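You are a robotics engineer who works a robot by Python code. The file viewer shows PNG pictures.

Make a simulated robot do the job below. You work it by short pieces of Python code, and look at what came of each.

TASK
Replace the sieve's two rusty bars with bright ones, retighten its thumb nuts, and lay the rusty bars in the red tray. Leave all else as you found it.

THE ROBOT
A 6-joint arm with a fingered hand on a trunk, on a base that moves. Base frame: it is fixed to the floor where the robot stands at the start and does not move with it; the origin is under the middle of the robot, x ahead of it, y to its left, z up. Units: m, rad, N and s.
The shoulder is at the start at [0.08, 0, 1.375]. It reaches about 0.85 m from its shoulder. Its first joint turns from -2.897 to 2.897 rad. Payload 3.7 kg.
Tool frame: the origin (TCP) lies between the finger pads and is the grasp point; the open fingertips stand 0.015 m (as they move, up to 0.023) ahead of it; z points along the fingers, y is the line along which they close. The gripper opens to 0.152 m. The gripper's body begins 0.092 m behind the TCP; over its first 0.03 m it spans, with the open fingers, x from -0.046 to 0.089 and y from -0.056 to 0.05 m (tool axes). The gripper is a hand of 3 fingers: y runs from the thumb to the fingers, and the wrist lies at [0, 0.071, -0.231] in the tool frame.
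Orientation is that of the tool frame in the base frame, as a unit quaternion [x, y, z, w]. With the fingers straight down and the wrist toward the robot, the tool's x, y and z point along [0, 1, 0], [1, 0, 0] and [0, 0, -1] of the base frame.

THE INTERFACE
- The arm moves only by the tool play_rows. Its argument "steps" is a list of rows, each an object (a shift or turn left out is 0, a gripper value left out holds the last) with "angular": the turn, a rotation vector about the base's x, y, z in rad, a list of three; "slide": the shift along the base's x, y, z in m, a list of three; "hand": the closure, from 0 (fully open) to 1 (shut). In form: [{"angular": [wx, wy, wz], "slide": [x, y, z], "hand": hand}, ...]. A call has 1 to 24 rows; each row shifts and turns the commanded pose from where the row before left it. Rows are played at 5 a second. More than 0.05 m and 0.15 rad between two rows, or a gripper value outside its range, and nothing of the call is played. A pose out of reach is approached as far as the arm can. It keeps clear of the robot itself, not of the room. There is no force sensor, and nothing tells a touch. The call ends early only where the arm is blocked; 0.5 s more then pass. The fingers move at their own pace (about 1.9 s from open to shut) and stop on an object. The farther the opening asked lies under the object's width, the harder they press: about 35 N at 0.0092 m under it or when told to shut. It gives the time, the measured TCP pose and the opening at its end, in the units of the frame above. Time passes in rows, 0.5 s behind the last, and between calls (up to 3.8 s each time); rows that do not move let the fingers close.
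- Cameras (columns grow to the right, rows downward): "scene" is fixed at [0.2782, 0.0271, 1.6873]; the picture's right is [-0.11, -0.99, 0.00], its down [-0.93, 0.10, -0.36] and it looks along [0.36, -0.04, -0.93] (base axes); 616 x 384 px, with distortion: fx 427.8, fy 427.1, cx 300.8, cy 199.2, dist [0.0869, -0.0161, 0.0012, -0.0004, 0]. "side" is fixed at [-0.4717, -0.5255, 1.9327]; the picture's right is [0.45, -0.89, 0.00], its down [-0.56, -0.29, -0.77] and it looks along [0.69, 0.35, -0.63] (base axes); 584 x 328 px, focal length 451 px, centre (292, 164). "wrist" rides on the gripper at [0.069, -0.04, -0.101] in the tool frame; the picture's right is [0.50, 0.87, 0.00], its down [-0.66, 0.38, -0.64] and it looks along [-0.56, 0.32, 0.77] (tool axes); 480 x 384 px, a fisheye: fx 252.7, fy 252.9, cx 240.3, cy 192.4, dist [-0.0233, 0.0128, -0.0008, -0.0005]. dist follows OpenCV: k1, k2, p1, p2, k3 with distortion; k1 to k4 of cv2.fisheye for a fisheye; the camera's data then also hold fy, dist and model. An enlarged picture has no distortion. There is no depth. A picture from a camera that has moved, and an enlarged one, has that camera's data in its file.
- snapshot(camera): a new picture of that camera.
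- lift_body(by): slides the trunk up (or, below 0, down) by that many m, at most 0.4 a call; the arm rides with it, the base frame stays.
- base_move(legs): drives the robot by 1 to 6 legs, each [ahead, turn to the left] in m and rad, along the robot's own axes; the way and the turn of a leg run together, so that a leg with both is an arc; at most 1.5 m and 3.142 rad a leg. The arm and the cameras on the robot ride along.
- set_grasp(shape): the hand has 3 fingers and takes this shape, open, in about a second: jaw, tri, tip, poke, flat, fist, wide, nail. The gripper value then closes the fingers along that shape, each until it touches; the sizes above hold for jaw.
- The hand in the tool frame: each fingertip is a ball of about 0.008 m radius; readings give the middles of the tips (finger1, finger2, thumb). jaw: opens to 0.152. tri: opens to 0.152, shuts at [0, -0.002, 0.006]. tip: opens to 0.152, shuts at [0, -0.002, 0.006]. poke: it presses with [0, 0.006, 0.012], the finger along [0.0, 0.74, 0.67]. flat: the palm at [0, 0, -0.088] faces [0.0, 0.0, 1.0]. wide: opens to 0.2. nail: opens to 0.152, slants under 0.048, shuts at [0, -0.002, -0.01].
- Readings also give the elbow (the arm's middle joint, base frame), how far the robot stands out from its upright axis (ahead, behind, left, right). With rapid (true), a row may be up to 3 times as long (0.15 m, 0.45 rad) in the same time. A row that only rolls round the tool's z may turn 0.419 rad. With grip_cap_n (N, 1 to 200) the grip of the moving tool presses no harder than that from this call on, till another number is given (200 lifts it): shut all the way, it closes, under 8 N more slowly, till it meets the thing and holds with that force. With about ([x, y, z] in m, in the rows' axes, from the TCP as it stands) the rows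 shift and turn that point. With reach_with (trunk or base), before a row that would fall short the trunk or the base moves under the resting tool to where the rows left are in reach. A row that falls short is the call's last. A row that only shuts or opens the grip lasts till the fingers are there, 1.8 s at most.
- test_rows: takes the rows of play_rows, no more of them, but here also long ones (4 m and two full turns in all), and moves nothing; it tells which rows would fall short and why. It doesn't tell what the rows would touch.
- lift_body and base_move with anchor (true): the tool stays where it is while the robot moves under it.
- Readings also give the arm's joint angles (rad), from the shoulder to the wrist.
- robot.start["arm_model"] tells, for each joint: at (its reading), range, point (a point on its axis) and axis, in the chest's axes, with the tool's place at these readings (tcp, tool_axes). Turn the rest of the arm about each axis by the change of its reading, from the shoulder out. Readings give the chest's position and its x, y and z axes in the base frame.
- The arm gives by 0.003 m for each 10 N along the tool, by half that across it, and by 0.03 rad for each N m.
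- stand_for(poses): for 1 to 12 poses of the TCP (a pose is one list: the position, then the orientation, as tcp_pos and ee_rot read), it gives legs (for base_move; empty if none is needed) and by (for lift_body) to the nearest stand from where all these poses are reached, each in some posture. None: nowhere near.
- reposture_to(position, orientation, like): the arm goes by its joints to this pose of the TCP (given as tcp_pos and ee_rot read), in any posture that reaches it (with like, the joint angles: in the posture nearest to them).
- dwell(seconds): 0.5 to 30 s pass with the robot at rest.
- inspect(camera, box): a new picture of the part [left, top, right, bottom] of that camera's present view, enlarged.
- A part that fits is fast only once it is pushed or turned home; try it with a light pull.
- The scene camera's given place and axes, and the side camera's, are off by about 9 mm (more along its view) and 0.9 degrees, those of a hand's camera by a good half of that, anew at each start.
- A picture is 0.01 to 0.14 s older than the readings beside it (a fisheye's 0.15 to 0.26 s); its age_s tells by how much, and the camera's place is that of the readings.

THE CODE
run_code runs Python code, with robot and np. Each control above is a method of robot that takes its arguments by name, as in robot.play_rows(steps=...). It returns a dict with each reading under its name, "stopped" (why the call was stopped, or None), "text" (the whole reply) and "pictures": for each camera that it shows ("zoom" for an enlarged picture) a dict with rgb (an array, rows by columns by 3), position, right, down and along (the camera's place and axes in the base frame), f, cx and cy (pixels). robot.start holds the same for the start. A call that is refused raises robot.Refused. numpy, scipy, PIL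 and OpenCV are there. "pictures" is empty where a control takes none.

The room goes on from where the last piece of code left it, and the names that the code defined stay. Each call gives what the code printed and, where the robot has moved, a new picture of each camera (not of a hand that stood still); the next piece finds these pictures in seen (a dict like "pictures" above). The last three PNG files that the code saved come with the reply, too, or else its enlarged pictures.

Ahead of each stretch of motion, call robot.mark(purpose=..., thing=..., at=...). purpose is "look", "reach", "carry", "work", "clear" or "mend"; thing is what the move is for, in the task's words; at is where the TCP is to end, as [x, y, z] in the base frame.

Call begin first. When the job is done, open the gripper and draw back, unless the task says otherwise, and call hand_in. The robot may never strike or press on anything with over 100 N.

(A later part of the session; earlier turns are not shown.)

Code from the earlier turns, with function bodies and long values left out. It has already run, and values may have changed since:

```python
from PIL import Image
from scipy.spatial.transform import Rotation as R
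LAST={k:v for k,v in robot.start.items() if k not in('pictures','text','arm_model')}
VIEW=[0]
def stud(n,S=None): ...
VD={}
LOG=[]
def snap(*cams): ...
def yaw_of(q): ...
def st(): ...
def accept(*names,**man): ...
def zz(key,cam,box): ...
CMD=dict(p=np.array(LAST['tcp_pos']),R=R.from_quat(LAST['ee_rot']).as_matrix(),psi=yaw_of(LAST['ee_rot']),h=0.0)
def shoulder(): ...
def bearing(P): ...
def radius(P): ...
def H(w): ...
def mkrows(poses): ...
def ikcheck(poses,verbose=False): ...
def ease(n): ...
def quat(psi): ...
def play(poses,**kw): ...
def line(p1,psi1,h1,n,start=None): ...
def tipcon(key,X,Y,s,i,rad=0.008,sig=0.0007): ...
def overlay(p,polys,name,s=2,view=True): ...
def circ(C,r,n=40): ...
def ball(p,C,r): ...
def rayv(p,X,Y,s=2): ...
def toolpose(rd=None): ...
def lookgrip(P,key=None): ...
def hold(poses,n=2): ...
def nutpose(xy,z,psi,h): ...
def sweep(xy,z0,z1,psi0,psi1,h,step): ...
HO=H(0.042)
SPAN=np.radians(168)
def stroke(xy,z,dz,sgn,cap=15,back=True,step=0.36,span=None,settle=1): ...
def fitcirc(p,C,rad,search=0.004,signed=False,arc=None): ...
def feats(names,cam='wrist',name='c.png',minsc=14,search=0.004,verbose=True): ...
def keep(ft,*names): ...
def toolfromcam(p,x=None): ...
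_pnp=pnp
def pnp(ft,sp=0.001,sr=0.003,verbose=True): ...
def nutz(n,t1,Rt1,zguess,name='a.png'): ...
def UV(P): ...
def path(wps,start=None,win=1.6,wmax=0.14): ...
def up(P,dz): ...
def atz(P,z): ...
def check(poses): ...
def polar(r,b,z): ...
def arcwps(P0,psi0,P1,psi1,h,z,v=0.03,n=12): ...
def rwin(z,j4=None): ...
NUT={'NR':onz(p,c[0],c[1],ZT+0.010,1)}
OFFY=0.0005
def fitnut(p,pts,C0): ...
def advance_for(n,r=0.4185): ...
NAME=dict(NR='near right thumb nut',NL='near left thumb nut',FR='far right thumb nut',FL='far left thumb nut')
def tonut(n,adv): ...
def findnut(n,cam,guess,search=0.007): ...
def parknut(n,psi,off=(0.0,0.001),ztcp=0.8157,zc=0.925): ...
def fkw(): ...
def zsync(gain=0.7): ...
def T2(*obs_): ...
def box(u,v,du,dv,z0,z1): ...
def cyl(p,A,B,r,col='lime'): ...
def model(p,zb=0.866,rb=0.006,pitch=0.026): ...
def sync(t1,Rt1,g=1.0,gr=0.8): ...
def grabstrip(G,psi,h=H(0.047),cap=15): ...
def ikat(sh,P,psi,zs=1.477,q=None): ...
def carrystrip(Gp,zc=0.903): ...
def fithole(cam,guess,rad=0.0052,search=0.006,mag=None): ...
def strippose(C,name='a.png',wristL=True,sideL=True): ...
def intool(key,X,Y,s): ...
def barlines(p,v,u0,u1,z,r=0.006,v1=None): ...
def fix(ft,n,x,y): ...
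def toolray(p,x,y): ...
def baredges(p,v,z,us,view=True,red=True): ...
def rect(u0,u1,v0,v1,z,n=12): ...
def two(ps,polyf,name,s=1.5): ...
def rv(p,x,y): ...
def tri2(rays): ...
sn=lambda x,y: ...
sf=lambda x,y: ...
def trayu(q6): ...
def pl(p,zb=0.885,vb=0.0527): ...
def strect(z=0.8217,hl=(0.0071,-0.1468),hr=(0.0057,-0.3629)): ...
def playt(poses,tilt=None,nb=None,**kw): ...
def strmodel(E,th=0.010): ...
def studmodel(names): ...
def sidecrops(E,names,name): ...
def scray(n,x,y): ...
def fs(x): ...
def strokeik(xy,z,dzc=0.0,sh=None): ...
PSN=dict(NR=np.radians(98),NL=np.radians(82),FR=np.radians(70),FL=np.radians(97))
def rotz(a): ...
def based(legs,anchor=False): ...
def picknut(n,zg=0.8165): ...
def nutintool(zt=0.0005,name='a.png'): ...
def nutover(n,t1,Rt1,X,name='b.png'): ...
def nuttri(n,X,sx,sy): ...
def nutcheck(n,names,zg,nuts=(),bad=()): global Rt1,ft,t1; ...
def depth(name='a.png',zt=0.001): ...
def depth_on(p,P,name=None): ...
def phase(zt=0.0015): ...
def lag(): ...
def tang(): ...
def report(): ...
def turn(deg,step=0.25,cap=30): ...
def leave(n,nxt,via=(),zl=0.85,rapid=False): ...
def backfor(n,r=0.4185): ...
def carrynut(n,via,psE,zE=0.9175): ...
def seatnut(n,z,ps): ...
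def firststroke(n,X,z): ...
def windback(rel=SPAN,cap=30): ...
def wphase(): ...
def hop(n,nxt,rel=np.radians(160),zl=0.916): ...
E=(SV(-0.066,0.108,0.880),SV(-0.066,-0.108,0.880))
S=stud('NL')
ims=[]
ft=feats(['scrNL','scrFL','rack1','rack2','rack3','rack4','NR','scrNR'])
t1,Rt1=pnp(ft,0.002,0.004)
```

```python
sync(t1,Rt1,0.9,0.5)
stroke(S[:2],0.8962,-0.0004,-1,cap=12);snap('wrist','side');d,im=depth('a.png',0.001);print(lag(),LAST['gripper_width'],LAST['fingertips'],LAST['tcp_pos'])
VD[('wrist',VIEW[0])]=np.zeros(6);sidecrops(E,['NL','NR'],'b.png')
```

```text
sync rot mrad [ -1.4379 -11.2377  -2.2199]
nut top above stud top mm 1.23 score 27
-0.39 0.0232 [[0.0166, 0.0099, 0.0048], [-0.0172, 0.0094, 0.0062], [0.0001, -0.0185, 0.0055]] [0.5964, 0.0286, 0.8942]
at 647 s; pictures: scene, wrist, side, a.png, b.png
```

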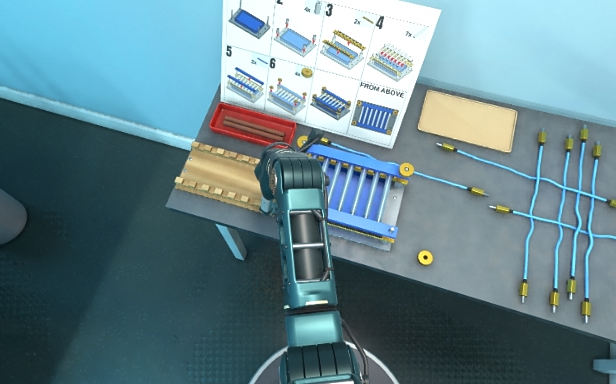

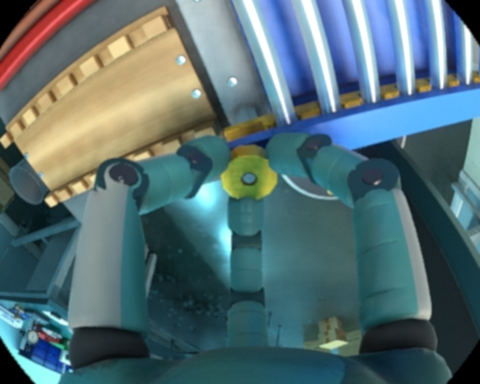

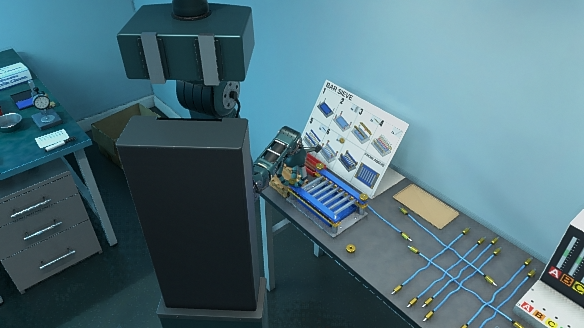

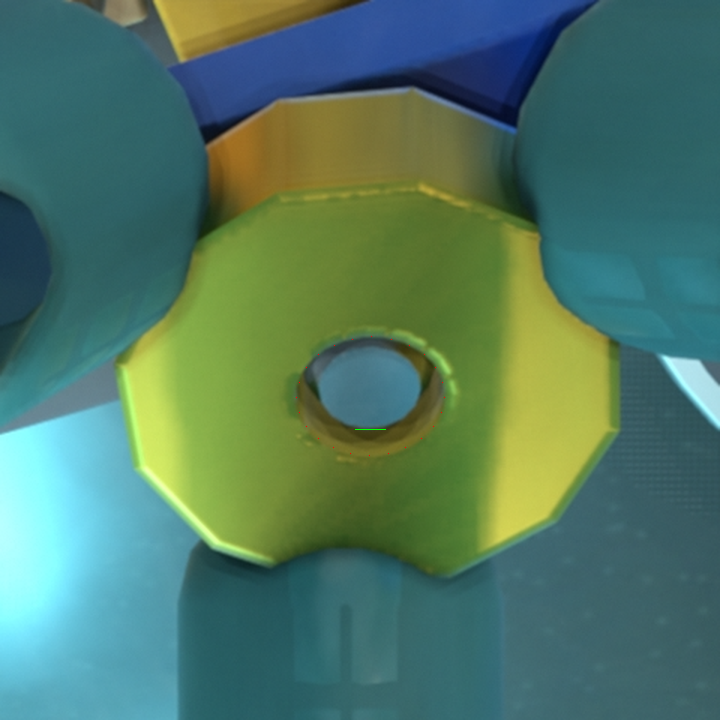

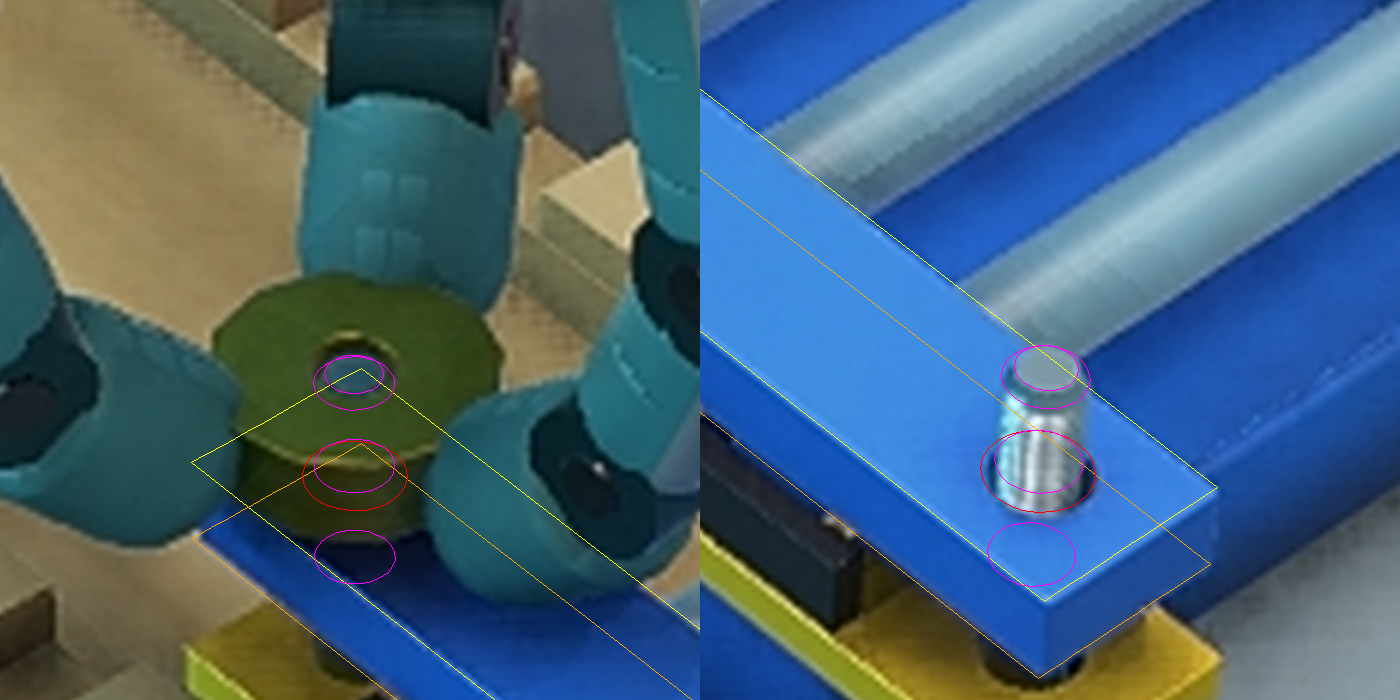

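```python
ZN=0.8962
windback(cap=12);turn(105,0.25,cap=12);im=report();Image.fromarray(im).save('a.png')
snap('side');VD[('wrist',VIEW[0])]=np.zeros(6);sidecrops(E,['NL','NR'],'b.png')
```

```text
nut top above stud top mm 0.74 score 23
  rel 63 lag -0.53 tips turned [ 1.  -1.6 -0.9] phase 10.5 w 0.0247
at 656 s; pictures: scene, wrist, side, a.png, b.png
```

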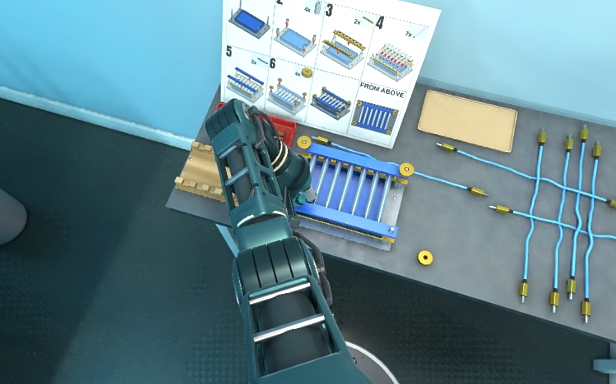

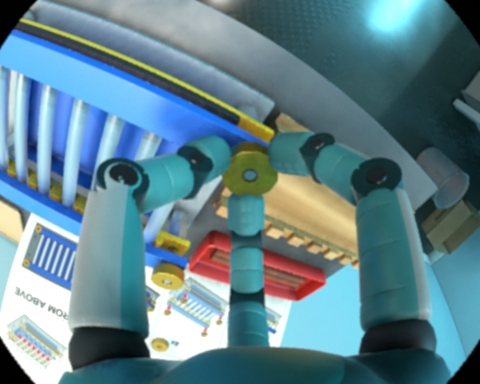

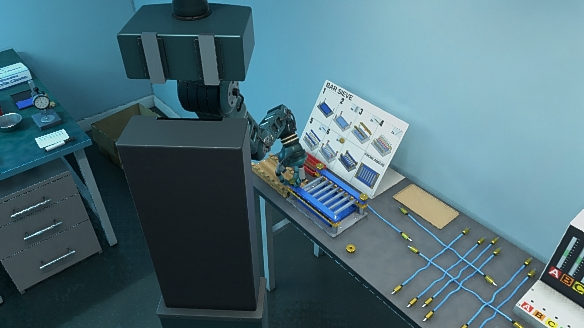

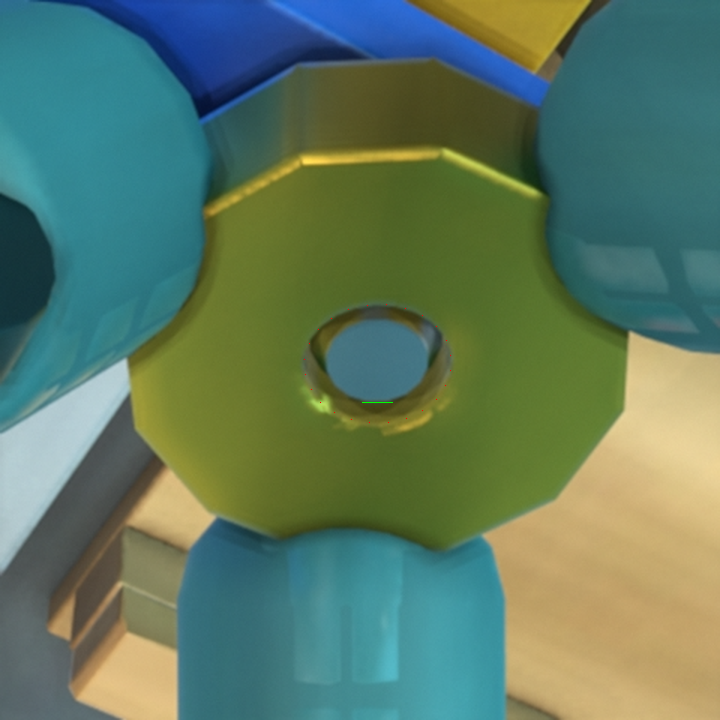

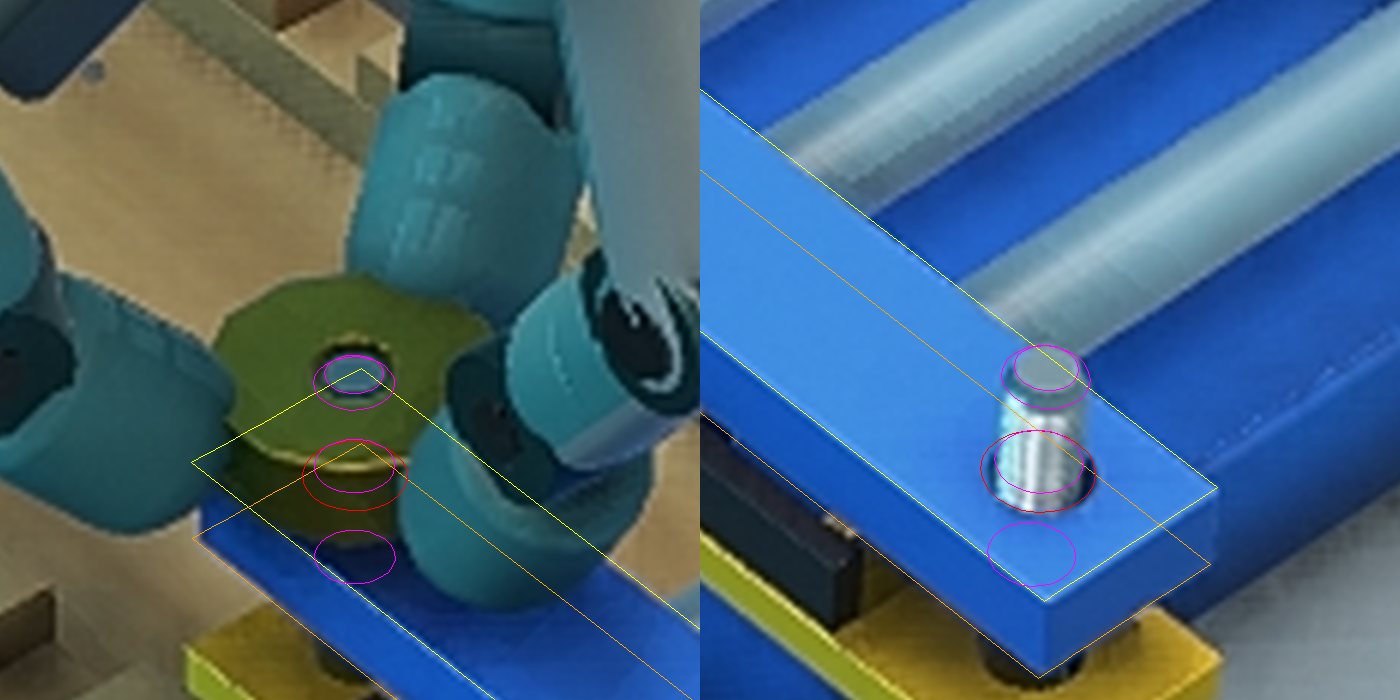

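```python
s_,b_=backfor('NR');print(s_,np.degrees(b_))
c0=list(LAST['chest position']);h=np.array(LAST['chest axes'][0])
LAST['chest position']=list(np.array(c0)-s_*h)
Sn=stud('NL');b=bearing(Sn);print(radius(Sn),np.degrees(b))
print(ikcheck([nutpose(Sn,0.896,b+np.radians(r),1.0) for r in (60,80,100,120,140,160,168,140,100,70,60,50,40,30)],True))
LAST['chest position']=c0
```

```text
0.05908571940580823 -21.374853123907076
0.47493899776794674 5.679449700924157
0 [0.5958 0.0285 0.896 ] 66 [ 0.2084  0.8652  0.      0.2356 -0.5412 -1.531  -0.7857] 0.0099 BAD
1 [0.5959 0.0284 0.896 ] 86 [ 0.1842  0.7621  0.      0.4393 -0.6614 -1.4797 -1.0972] 0.0 
2 [0.5961 0.0284 0.896 ] 106 [ 0.1769  0.5877  0.      0.7875 -0.7105 -1.404  -1.4634] 0.0 
3 [0.5963 0.0285 0.896 ] 126 [ 0.1879  0.4776  0.      0.9861 -0.6813 -1.2415 -1.8029] 0.0 
4 [0.5964 0.0286 0.896 ] 146 [ 0.2184  0.3977  0.      1.1205 -0.5593 -1.0634 -2.1743] 0.0 
5 [0.5965 0.0288 0.896 ] 166 [ 0.2665  0.3478  0.      1.2008 -0.3273 -0.9176 -2.6191] 0.0 
6 [0.5965 0.0289 0.896 ] 174 [ 0.2892  0.3368  0.      1.218  -0.2044 -0.8809 -2.8214] 0.0 
7 [0.5964 0.0286 0.896 ] 146 [ 0.2184  0.3977  0.      1.1205 -0.5593 -1.0634 -2.1743] 0.0 
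8 [0.5961 0.0284 0.896 ] 106 [ 0.1769  0.5877  0.      0.7875 -0.7105 -1.404  -1.4634] 0.0 
9 [0.5958 0.0284 0.896 ] 76 [ 0.1947  0.8588  0.      0.2356 -0.6102 -1.468  -0.9077] 0.0042 BAD
10 [0.5958 0.0285 0.896 ] 66 [ 0.2084  0.8653  0.      0.2356 -0.5412 -1.531  -0.7857] 0.0099 BAD
11 [0.5957 0.0285 0.896 ] 56 [ 0.2243  0.8711  0.      0.2356 -0.4646 -1.586  -0.6614] 0.0149 BAD
12 [0.5956 0.0286 0.896 ] 46 [ 0.2422  0.8762  0.      0.2356 -0.381  -1.6324 -0.5341] 0.0191 BAD
13 [0.5956 0.0286 0.896 ] 36 [ 0.2615  0.8804  0.      0.2357 -0.2916 -1.6695 -0.4039] 0.0225 BAD
6
at 656 s; pictures: none, as the robot has not moved
```

```python
P0=CMD['p'].copy();ps0=CMD['psi']
robot.mark(purpose='clear',thing=NAME['NL'],at=[float(x) for x in atz(P0,0.925)])
p1=[(P0,ps0,HO)]
p2=path([(atz(P0,0.905),ps0+np.radians(2),HO,0.008),(atz(P0,0.926),ps0+np.radians(8),HO,0.01)],start=p1[0],win=1.5)
check(p1+p2);play(p1+p2,grip_cap_n=10)
n='NR';robot.mark(purpose='reach',thing=NAME[n],at=[float(x) for x in atz(NUT[n],0.8165)])
based([[-float(s_),0]])
P0=CMD['p'].copy();ps0=CMD['psi'];ps=PSN[n];E_=atz(NUT[n],0.855)
poses=path([(atz(P0+(E_-P0)*0.5,0.928),ps0+(ps-ps0)*0.55,HO,0.03),(atz(P0+(E_-P0)*0.9,0.922),ps,HO,0.03),(atz(E_,0.893),ps,HO,0.02),(E_,ps,HO,0.018)],win=1.6)
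print([np.round(UV(P),3).tolist() for P,_,_ in poses])
check(poses);print(len(poses));play(hold(poses,1),grip_cap_n=10);st()
snap('wrist');VD[('wrist',VIEW[0])]=np.zeros(6)
ft=feats(['NR','scrNR','scrFR','sn3','sn4','sn1'])
key,c,im=findnut(n,'wrist',NUT[n],0.009);ft['nut'+n]=(key,c,50)
Image.fromarray(im).save('b.png')
```

```text
base [ 0.1017 -0.0284  0.426 ] -> [ 0.0485 -0.0551  0.426 ]
[[-0.104, 0.053, 0.926], [-0.101, 0.028, 0.927], [-0.098, 0.0, 0.927], [-0.095, -0.028, 0.927], [-0.092, -0.057, 0.928], [-0.089, -0.085, 0.927], [-0.086, -0.113, 0.925], [-0.083, -0.142, 0.924], [-0.081, -0.166, 0.919], [-0.079, -0.182, 0.907], [-0.078, -0.192, 0.892], [-0.078, -0.194, 0.876], [-0.078, -0.194, 0.861], [-0.078, -0.194, 0.855]]
14
t 662.7 tcp [0.4663, -0.2447, 0.8538] yaw 97.7 z [ 0.0015  0.0081 -1.    ] w 0.0421 
  tips [[0.0253, 0.0144, 0.0063], [-0.0258, 0.0155, 0.0065], [0.0007, -0.0295, 0.006]] q [0.864, 0.239, 0.0, 1.204, -0.639, -1.112, -1.953] chest [0.0482, -0.0512, 1.475]
at 663 s; pictures: scene, wrist, side, c.png, b.png
```

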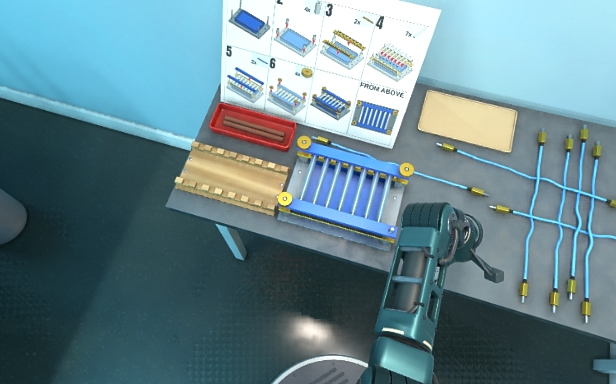

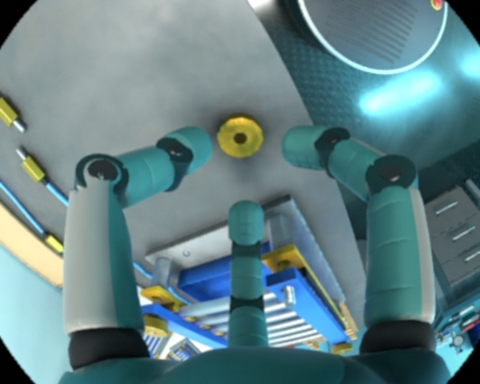

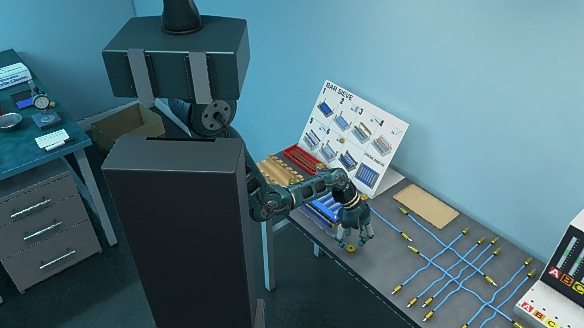

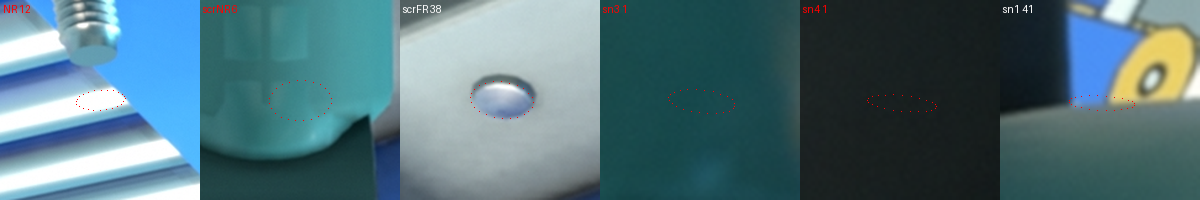

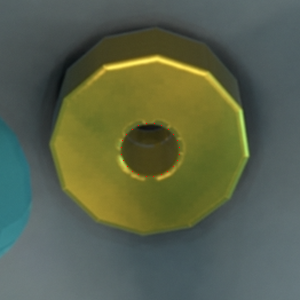

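```python
f2=feats(['NR'],minsc=0,name=None);ft['NR']=f2['NR'];fix(ft,'NR',95,54);fix(ft,'sn1',154,78)
t1,Rt1=pnp(ft,0.003,0.004);_pnp(ft,0.003,0.004,True)
f_={k:v for k,v in ft.items() if k!='sn1'}
t1,Rt1=pnp(f_,0.003,0.004);_pnp(f_,0.003,0.004,True);t1,Rt1=pnp(f_,0.003,0.004)
```

```text
pnp tcp [ 0.4671 -0.2433  0.8591] cam-only [ 0.4689 -0.2414  0.8538] cmd [ 0.4693 -0.2457  0.855 ] z [-0.006   0.0087 -0.9999] yaw 97.76 ['scrFR', 'sn1', 'nutNR', 'NR']
pnp tcp [ 0.4645 -0.2466  0.8591] read [ 0.4663 -0.2447  0.8538] cmd [ 0.4693 -0.2457  0.855 ] z [-0.006   0.0114 -0.9999] yaw 97.56 res {'scrFR': 1.3, 'sn1': 0.1, 'nutNR': 0.3, 'NR': 0.7}
pnp tcp [ 0.4671 -0.2433  0.8592] cam-only [ 0.4689 -0.2414  0.8538] cmd [ 0.4693 -0.2457  0.855 ] z [-0.0072  0.0075 -0.9999] yaw 97.78 ['scrFR', 'nutNR', 'NR']
pnp tcp [ 0.4645 -0.2466  0.8593] read [ 0.4663 -0.2447  0.8538] cmd [ 0.4693 -0.2457  0.855 ] z [-0.0072  0.0102 -0.9999] yaw 97.59 res {'scrFR': 0.8, 'nutNR': 0.1, 'NR': 0.7}
pnp tcp [ 0.4671 -0.2433  0.8592] cam-only [ 0.4689 -0.2414  0.8538] cmd [ 0.4693 -0.2457  0.855 ] z [-0.0072  0.0075 -0.9999] yaw 97.78 ['scrFR', 'nutNR', 'NR']
at 663 s; pictures: 1200_zoom.png
```

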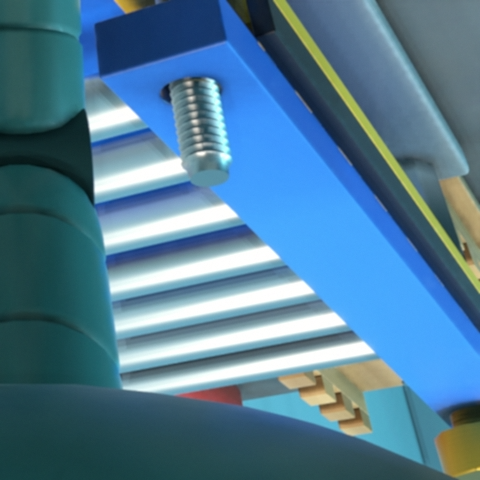

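```python
t1[2]=0.8578;sync(t1,Rt1,1.0,0.6)
G=picknut('NR');snap('wrist');X1=nutintool(0.0)
```

```text
sync rot mrad [ 7.4887  7.1698 -3.7982]
t 665.2 tcp [0.4705, -0.2467, 0.8156] yaw 98.4 z [ 0.0024 -0.0058 -1.    ] w 0.0242 
  tips [[0.0212, 0.0126, 0.0069], [-0.0183, 0.0102, 0.0053], [-0.0001, -0.0192, 0.0069]] q [0.86, 0.305, 0.0, 0.948, -0.723, -0.956, -1.812] chest [0.0478, -0.0512, 1.4764]
nut in tool mm [1.8626 0.5781 0.    ] score 42
at 665 s; pictures: scene, wrist, side, a.png
```

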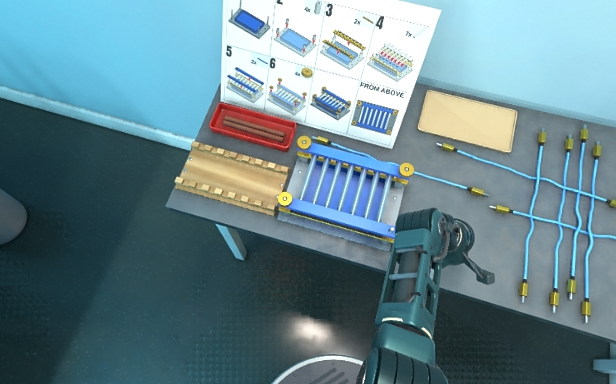

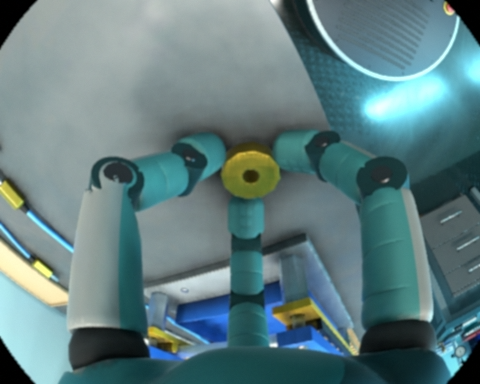

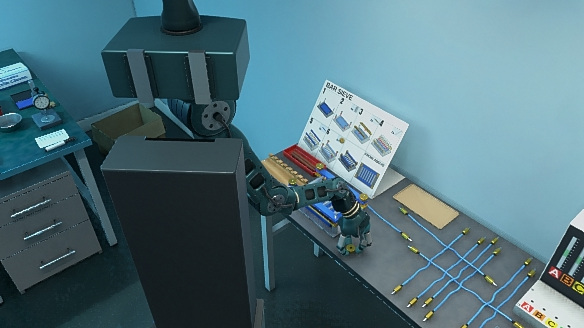

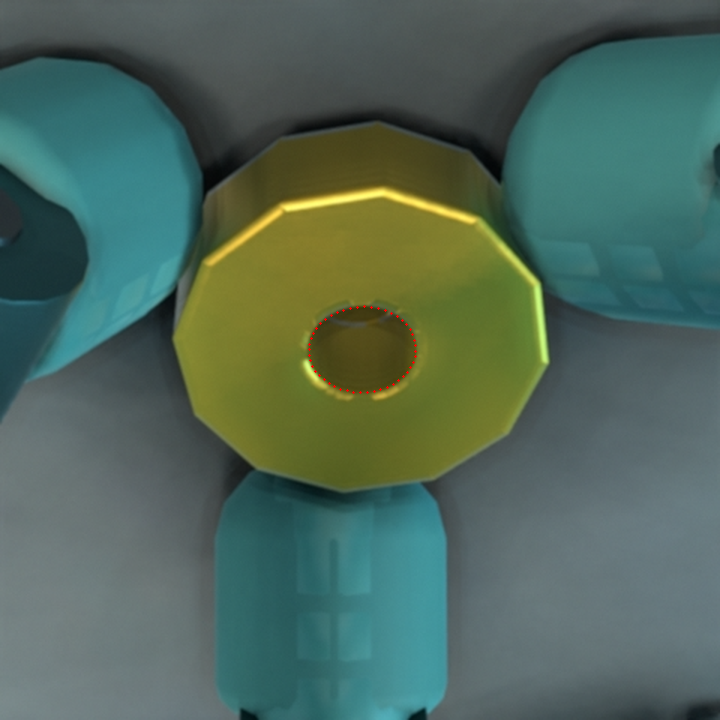

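```python
P0=CMD['p'].copy();Sn=stud('NR');b_=bearing(Sn);print(radius(Sn),np.degrees(b_),np.degrees(bearing(P0)))
via=[(atz(P0+(Sn-P0)*0.0,0.86),0.15,0.018),(atz(P0+(Sn-P0)*0.15,0.905),0.45,0.02),(atz(P0+(Sn-P0)*0.5,0.926),0.7,0.022),(atz(P0+(Sn-P0)*0.9,0.926),0.95,0.02)]
carrynut('NR',via=via,psE=b_+SPAN-np.radians(2),zE=0.9175);play(hold([(CMD['p'],CMD['psi'],1.0)],0),grip_cap_n=10);st()
snap('wrist','side');VD[('wrist',VIEW[0])]=np.zeros(6)
X1=nutintool(0.0)
ft=feats(['FR','NL','scrNL','scrFL','scrNR','scrFR','sn1','sn3','sn4'])
```

```text
0.420902369881969 -21.22117243761503 -33.17361683326631
12
t 668.8 tcp [0.5134, -0.1728, 0.9158] yaw 144.8 z [-0.0001  0.0089 -1.    ] w 0.0239 
  tips [[0.0195, 0.0113, 0.0061], [-0.0147, 0.0091, 0.0059], [-0.0006, -0.0178, 0.006]] q [0.759, 0.159, 0.0, 1.552, -0.199, -1.044, -2.819] chest [0.0492, -0.0521, 1.4759]
nut in tool mm [2.5201 1.1868 0.    ] score 31
at 669 s; pictures: scene, wrist, side, a.png, c.png
```

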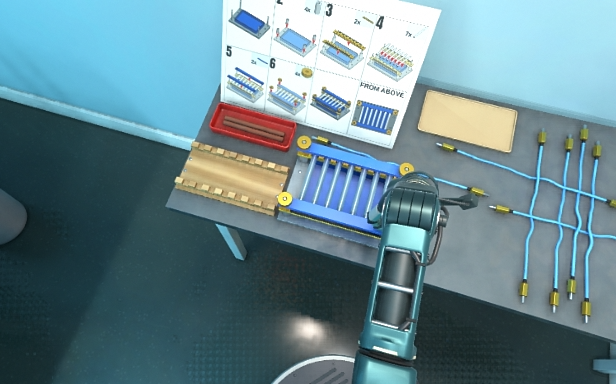

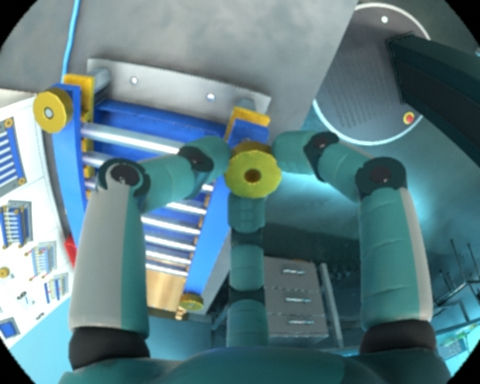

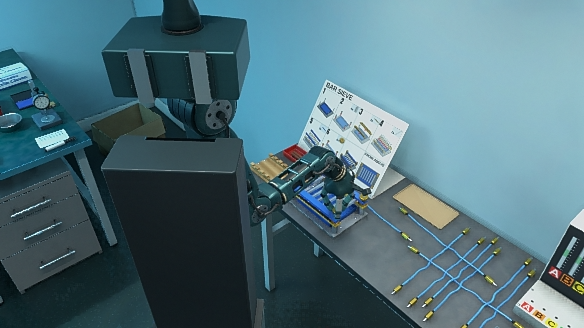

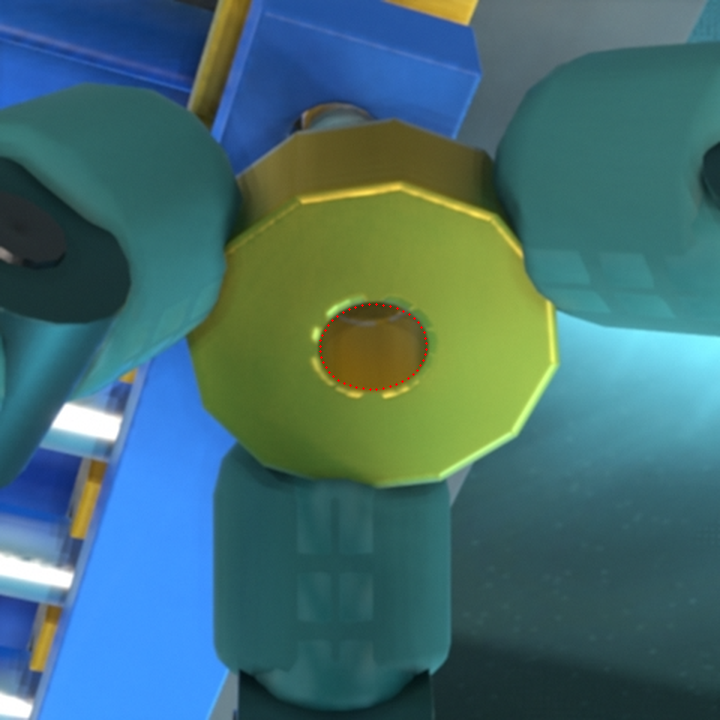

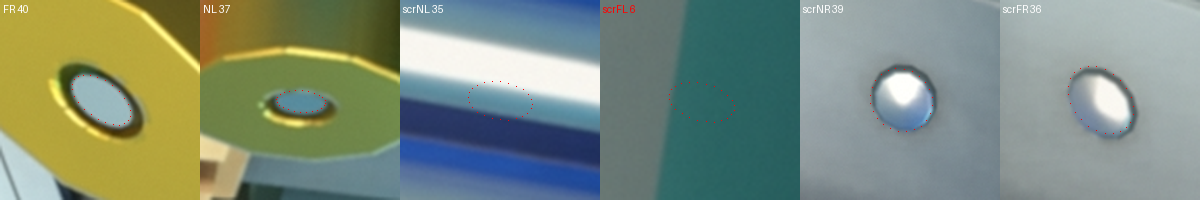

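```python
ft.pop('scrNL')
t1,Rt1=pnp(ft,0.002,0.004);_pnp(ft,0.002,0.004,True);t1,Rt1=pnp(ft,0.002,0.004);C=nutover('NR',t1,Rt1,X1)
```

```text
pnp tcp [ 0.5139 -0.1716  0.9156] cam-only [ 0.5135 -0.1716  0.9156] cmd [ 0.5135 -0.1709  0.9175] z [-0.0004  0.0081 -1.    ] yaw 144.8 ['FR', 'NL', 'scrNR', 'scrFR']
pnp tcp [ 0.5138 -0.1729  0.9157] read [ 0.5134 -0.1728  0.9158] cmd [ 0.5135 -0.1709  0.9175] z [-0.0005  0.0102 -0.9999] yaw 144.73 res {'FR': 0.2, 'NL': 0.3, 'scrNR': 0.8, 'scrFR': 1.3}
pnp tcp [ 0.5139 -0.1716  0.9156] cam-only [ 0.5135 -0.1716  0.9156] cmd [ 0.5135 -0.1709  0.9175] z [-0.0004  0.0081 -1.    ] yaw 144.8 ['FR', 'NL', 'scrNR', 'scrFR']
nut top - stud top mm [-1.5779 -2.3668 22.2698] uv -0.5489945861532974 -2.7910803629517744
at 669 s; pictures: t.png, b.png
```

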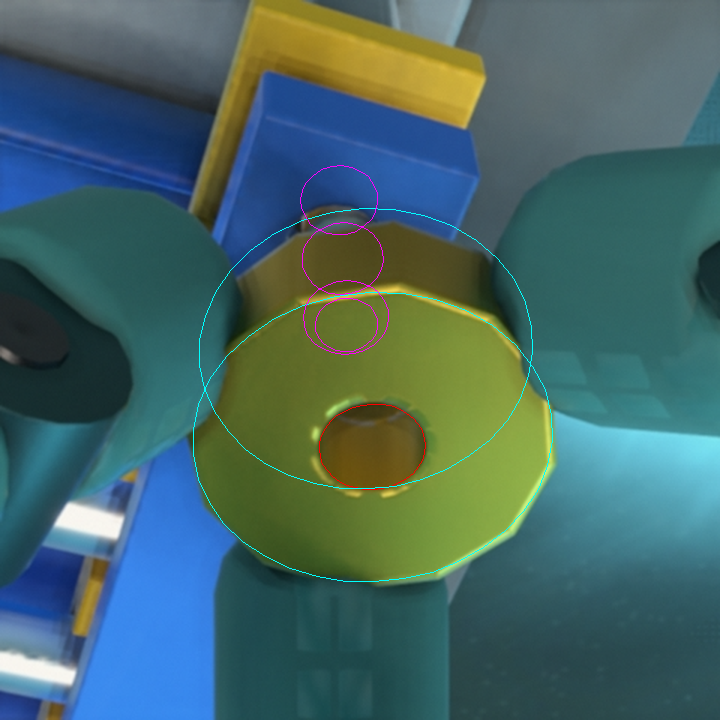

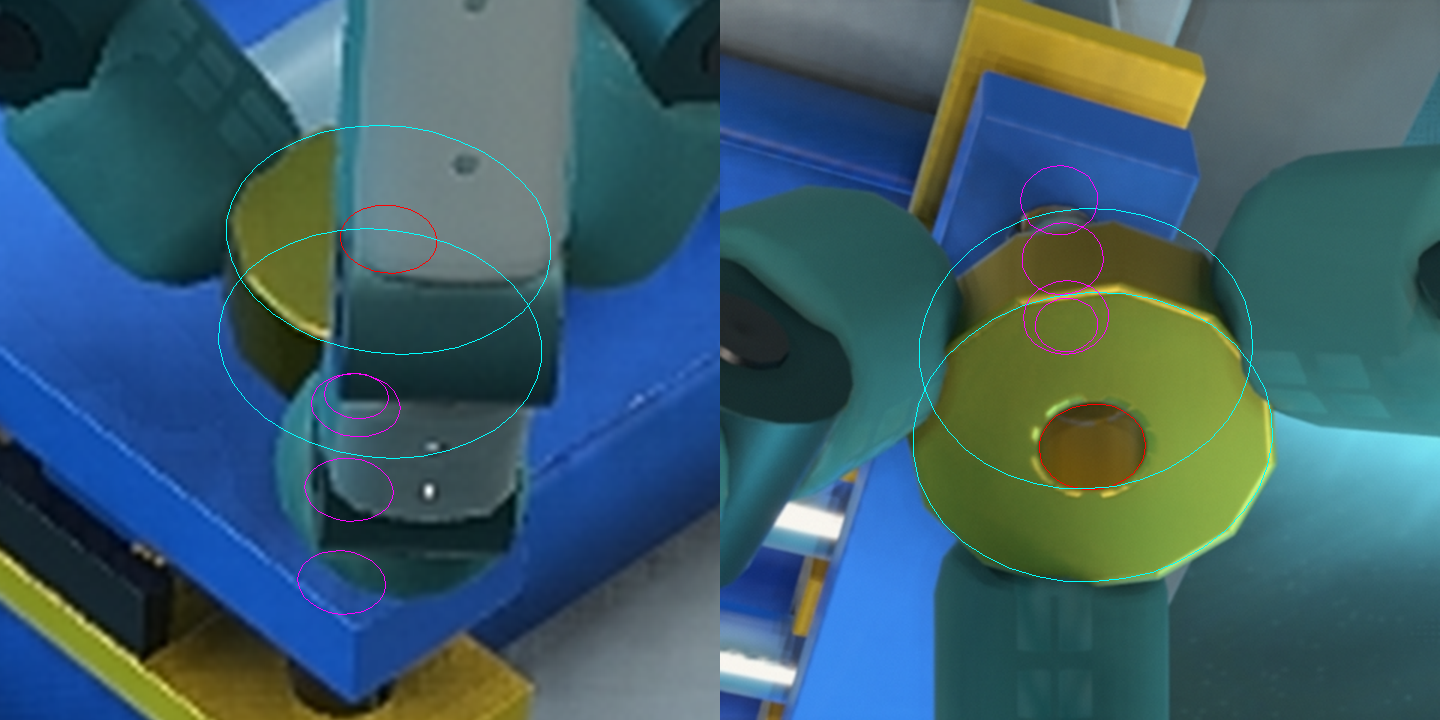

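```python
Sn=stud('NR');psi=CMD['psi']
CMD['p']=np.r_[Sn[:2]+np.array([-0.0016,-0.0025])-OFFY*np.array([np.cos(psi),np.sin(psi)]),0.9156]
w=R.from_matrix(Rt1@CMD['R'].T).as_rotvec();CMD['R']=R.from_rotvec(0.5*w).as_matrix()@CMD['R']
seatnut('NR',0.8981,bearing(Sn)+SPAN)
snap('wrist','side');d,im=depth('a.png',0.0)
VD[('wrist',VIEW[0])]=np.zeros(6);sidecrops(E,['NL','NR'],'b.png');X2=nutintool(0.0,None)
```

```text
t 670.7 tcp [0.5152, -0.17, 0.8983] yaw 146.8 z [ 0.0019 -0.0035 -1.    ] w 0.0231 
  tips [[0.0195, 0.0113, 0.0061], [-0.0151, 0.0089, 0.0048], [-0.0006, -0.0178, 0.006]] q [0.747, 0.155, 0.0, 1.487, -0.202, -0.967, -2.829] chest [0.0495, -0.0522, 1.4759]
nut top above stud top mm 6.48 score 30
nut in tool mm [2.4167 1.4877 0.    ] score 41
at 671 s; pictures: scene, wrist, side, a.png, b.png
```

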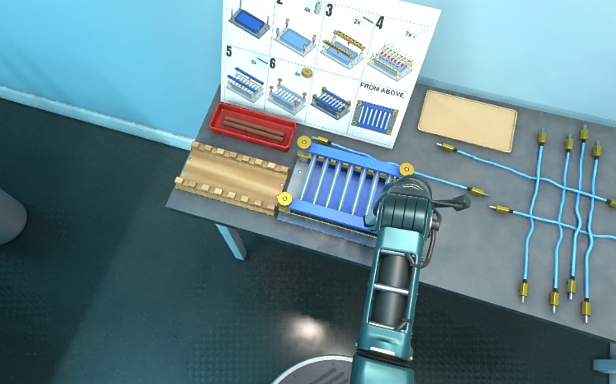

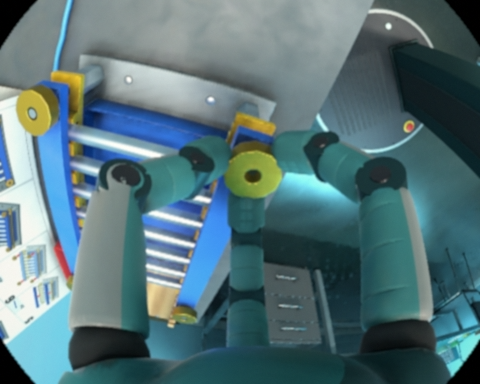

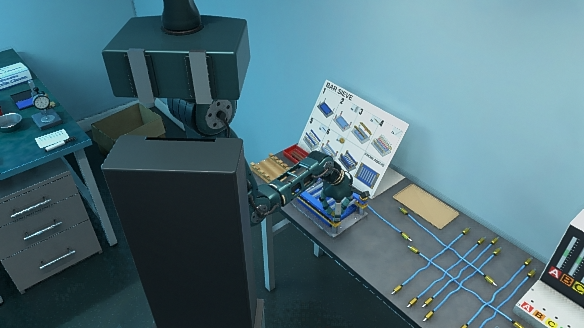

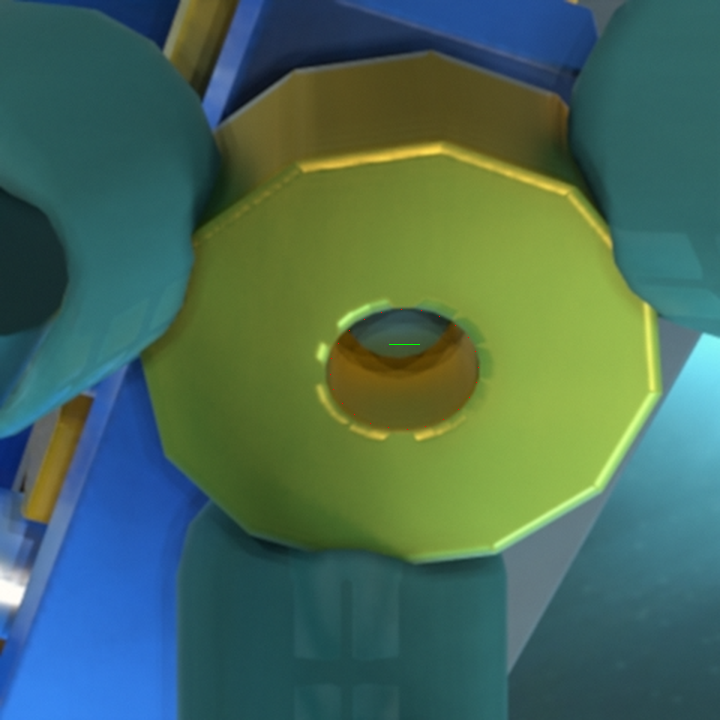

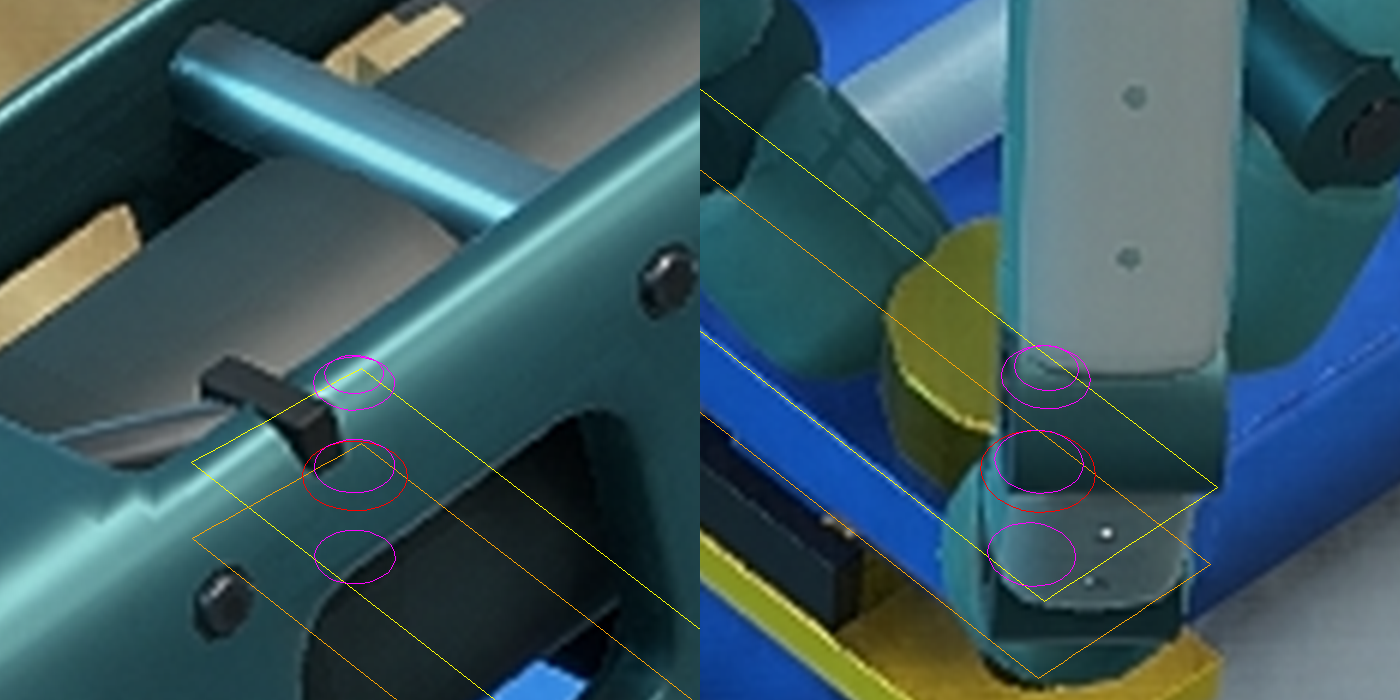

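```python
firststroke('NR',np.array([0.0024,0.0014,0]),0.8981)
snap('wrist','side');d,im=depth('a.png',0.0);print(lag())
VD[('wrist',VIEW[0])]=np.zeros(6);sidecrops(E,['NL','NR'],'b.png')
ft=feats(['FR','NL','scrNR','scrFR'])
```

```text
t 675.0 tcp [0.5141, -0.1689, 0.896] yaw 170.6 z [ 0.0007  0.0085 -1.    ] w 0.0237 
  tips [[0.0195, 0.0113, 0.0061], [-0.0151, 0.0089, 0.0048], [0.0003, -0.0177, 0.0052]] q [0.834, 0.159, 0.0, 1.48, 0.199, -0.965, 2.841] chest [0.0497, -0.0518, 1.4769]
nut top above stud top mm 4.68 score 30
-0.23
at 675 s; pictures: scene, wrist, side, a.png, b.png, c.png
```

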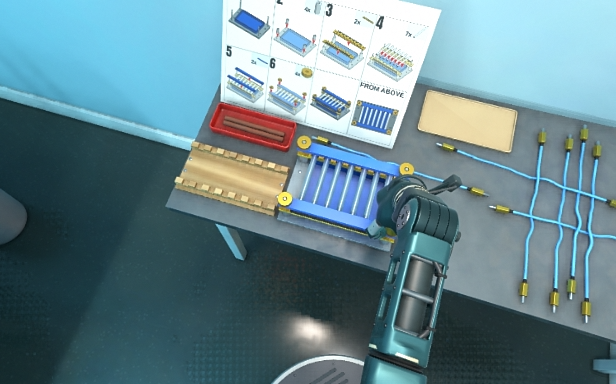

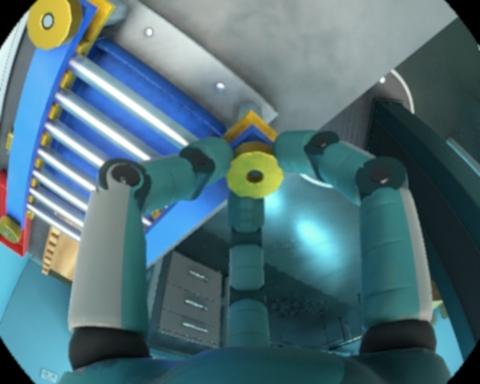

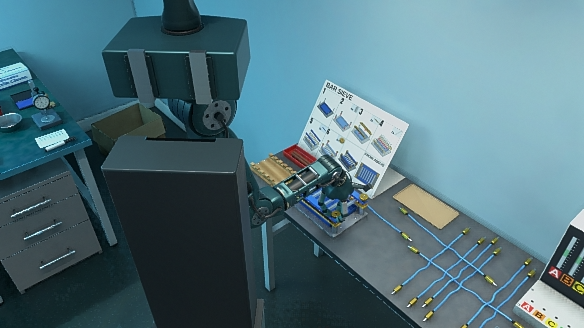

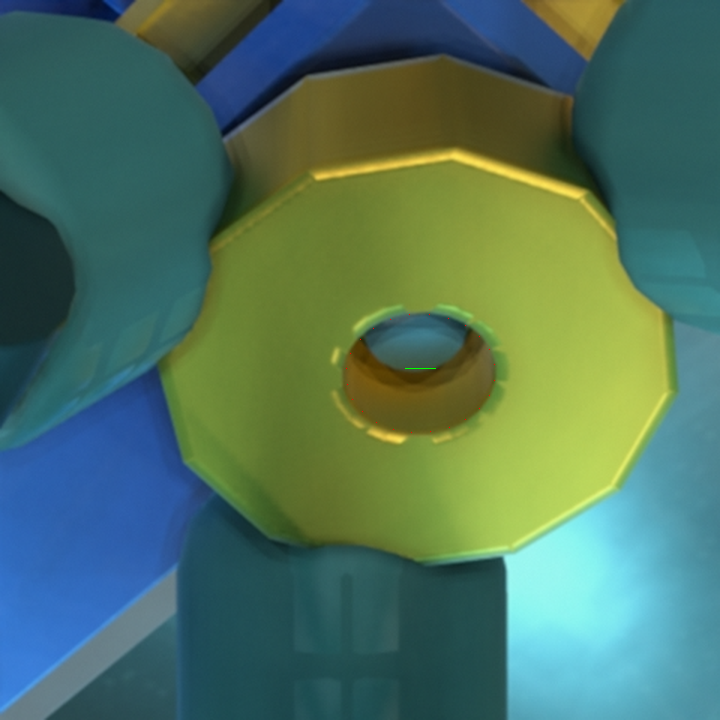

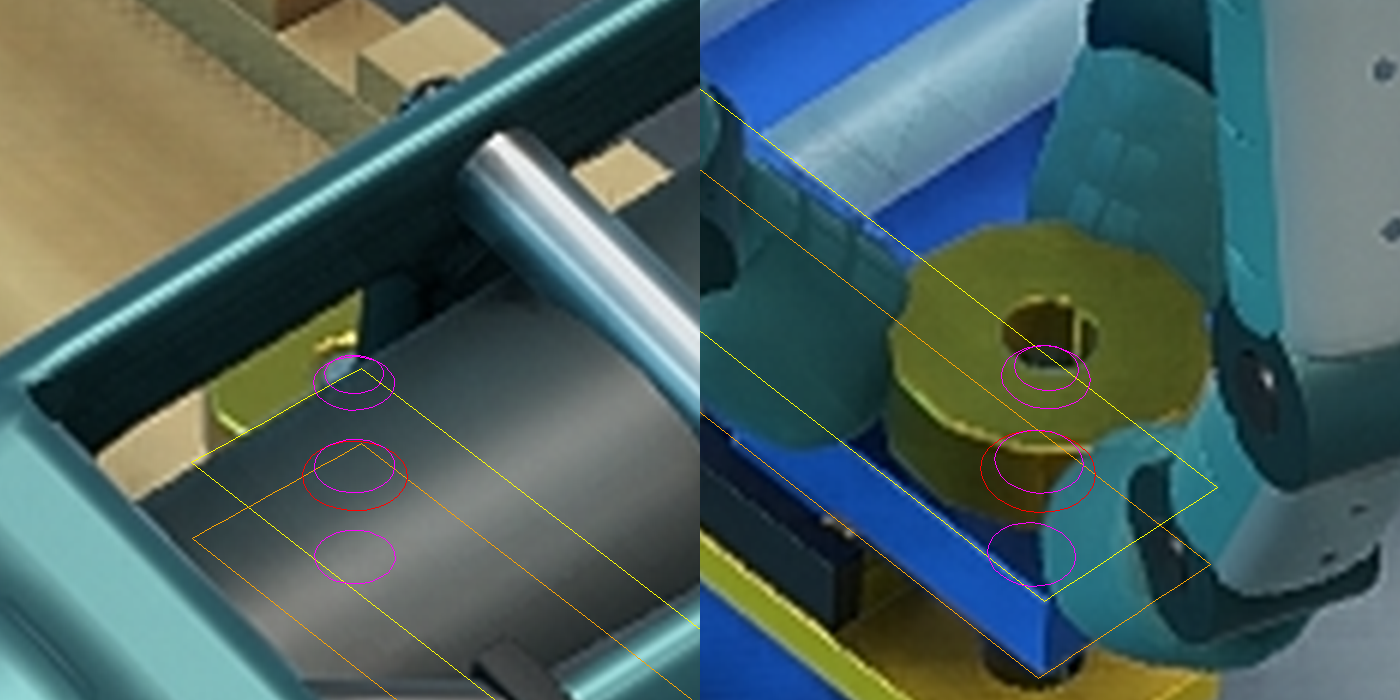

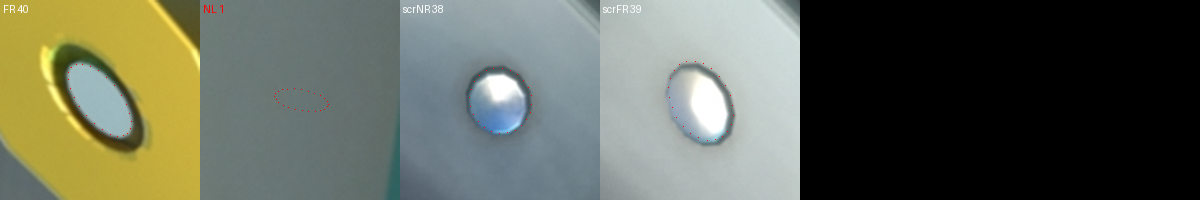

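```python
S=stud('NR');ims=[]
def resync(names,g=0.8):
    global t1,Rt1
    VD[('wrist',VIEW[0])]=np.zeros(6);f_=feats(names,name=None);t1,Rt1=pnp(f_,0.002,0.004)
    if np.linalg.norm(t1-CMD['p'])<0.004 and len(f_)>=3: sync(t1,Rt1,g,0.4)
    else: print('no sync')
resync(['FR','scrNR','scrFR'])
for z,dz in ((0.8985,-0.0012),(0.8972,-0.001)):
    stroke(S[:2],z,dz,-1,cap=12);snap('wrist');d,im=depth(None,0.001);ims.append(im);print(lag(),LAST['gripper_width'],LAST['fingertips'])
    resync(['FR','scrNR','scrFR'])
Image.fromarray(np.hstack(ims)).save('a.png')
snap('side');sidecrops(E,['NL','NR'],'b.png')
```

```text
pnp tcp [ 0.5151 -0.168   0.8969] cam-only [ 0.5144 -0.1675  0.8974] cmd [ 0.5148 -0.1685  0.8968] z [ 0.0026  0.0104 -0.9999] yaw 170.72 ['FR', 'scrNR', 'scrFR']
sync rot mrad [10.3554 -2.5446 -1.7786]
Traceback (most recent call last):
  File "code208", line 9, in <module>
    stroke(S[:2],z,dz,-1,cap=12);snap('wrist');d,im=depth(None,0.001);ims.append(im);print(lag(),LAST['gripper_width'],LAST['fingertips'])
    ~~~~~~^^^^^^^^^^^^^^^^^^^^^^
  File "code28", line 16, in stroke
    play(poses,grip_cap_n=cap)
    ~~~~^^^^^^^^^^^^^^^^^^^^^^
  File "code16", line 8, in play
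    r=upd(robot.play_rows(steps=mkrows(ch),**kw))
          ~~~~~~~~~~~~~~~^^^^^^^^^^^^^^^^^^^^^^^
Refused: row 2 steps farther than a row can; nothing moved
at 675 s; pictures: scene, wrist, side, 1238_zoom.png, 1239_zoom.png, 1240_zoom.png
```

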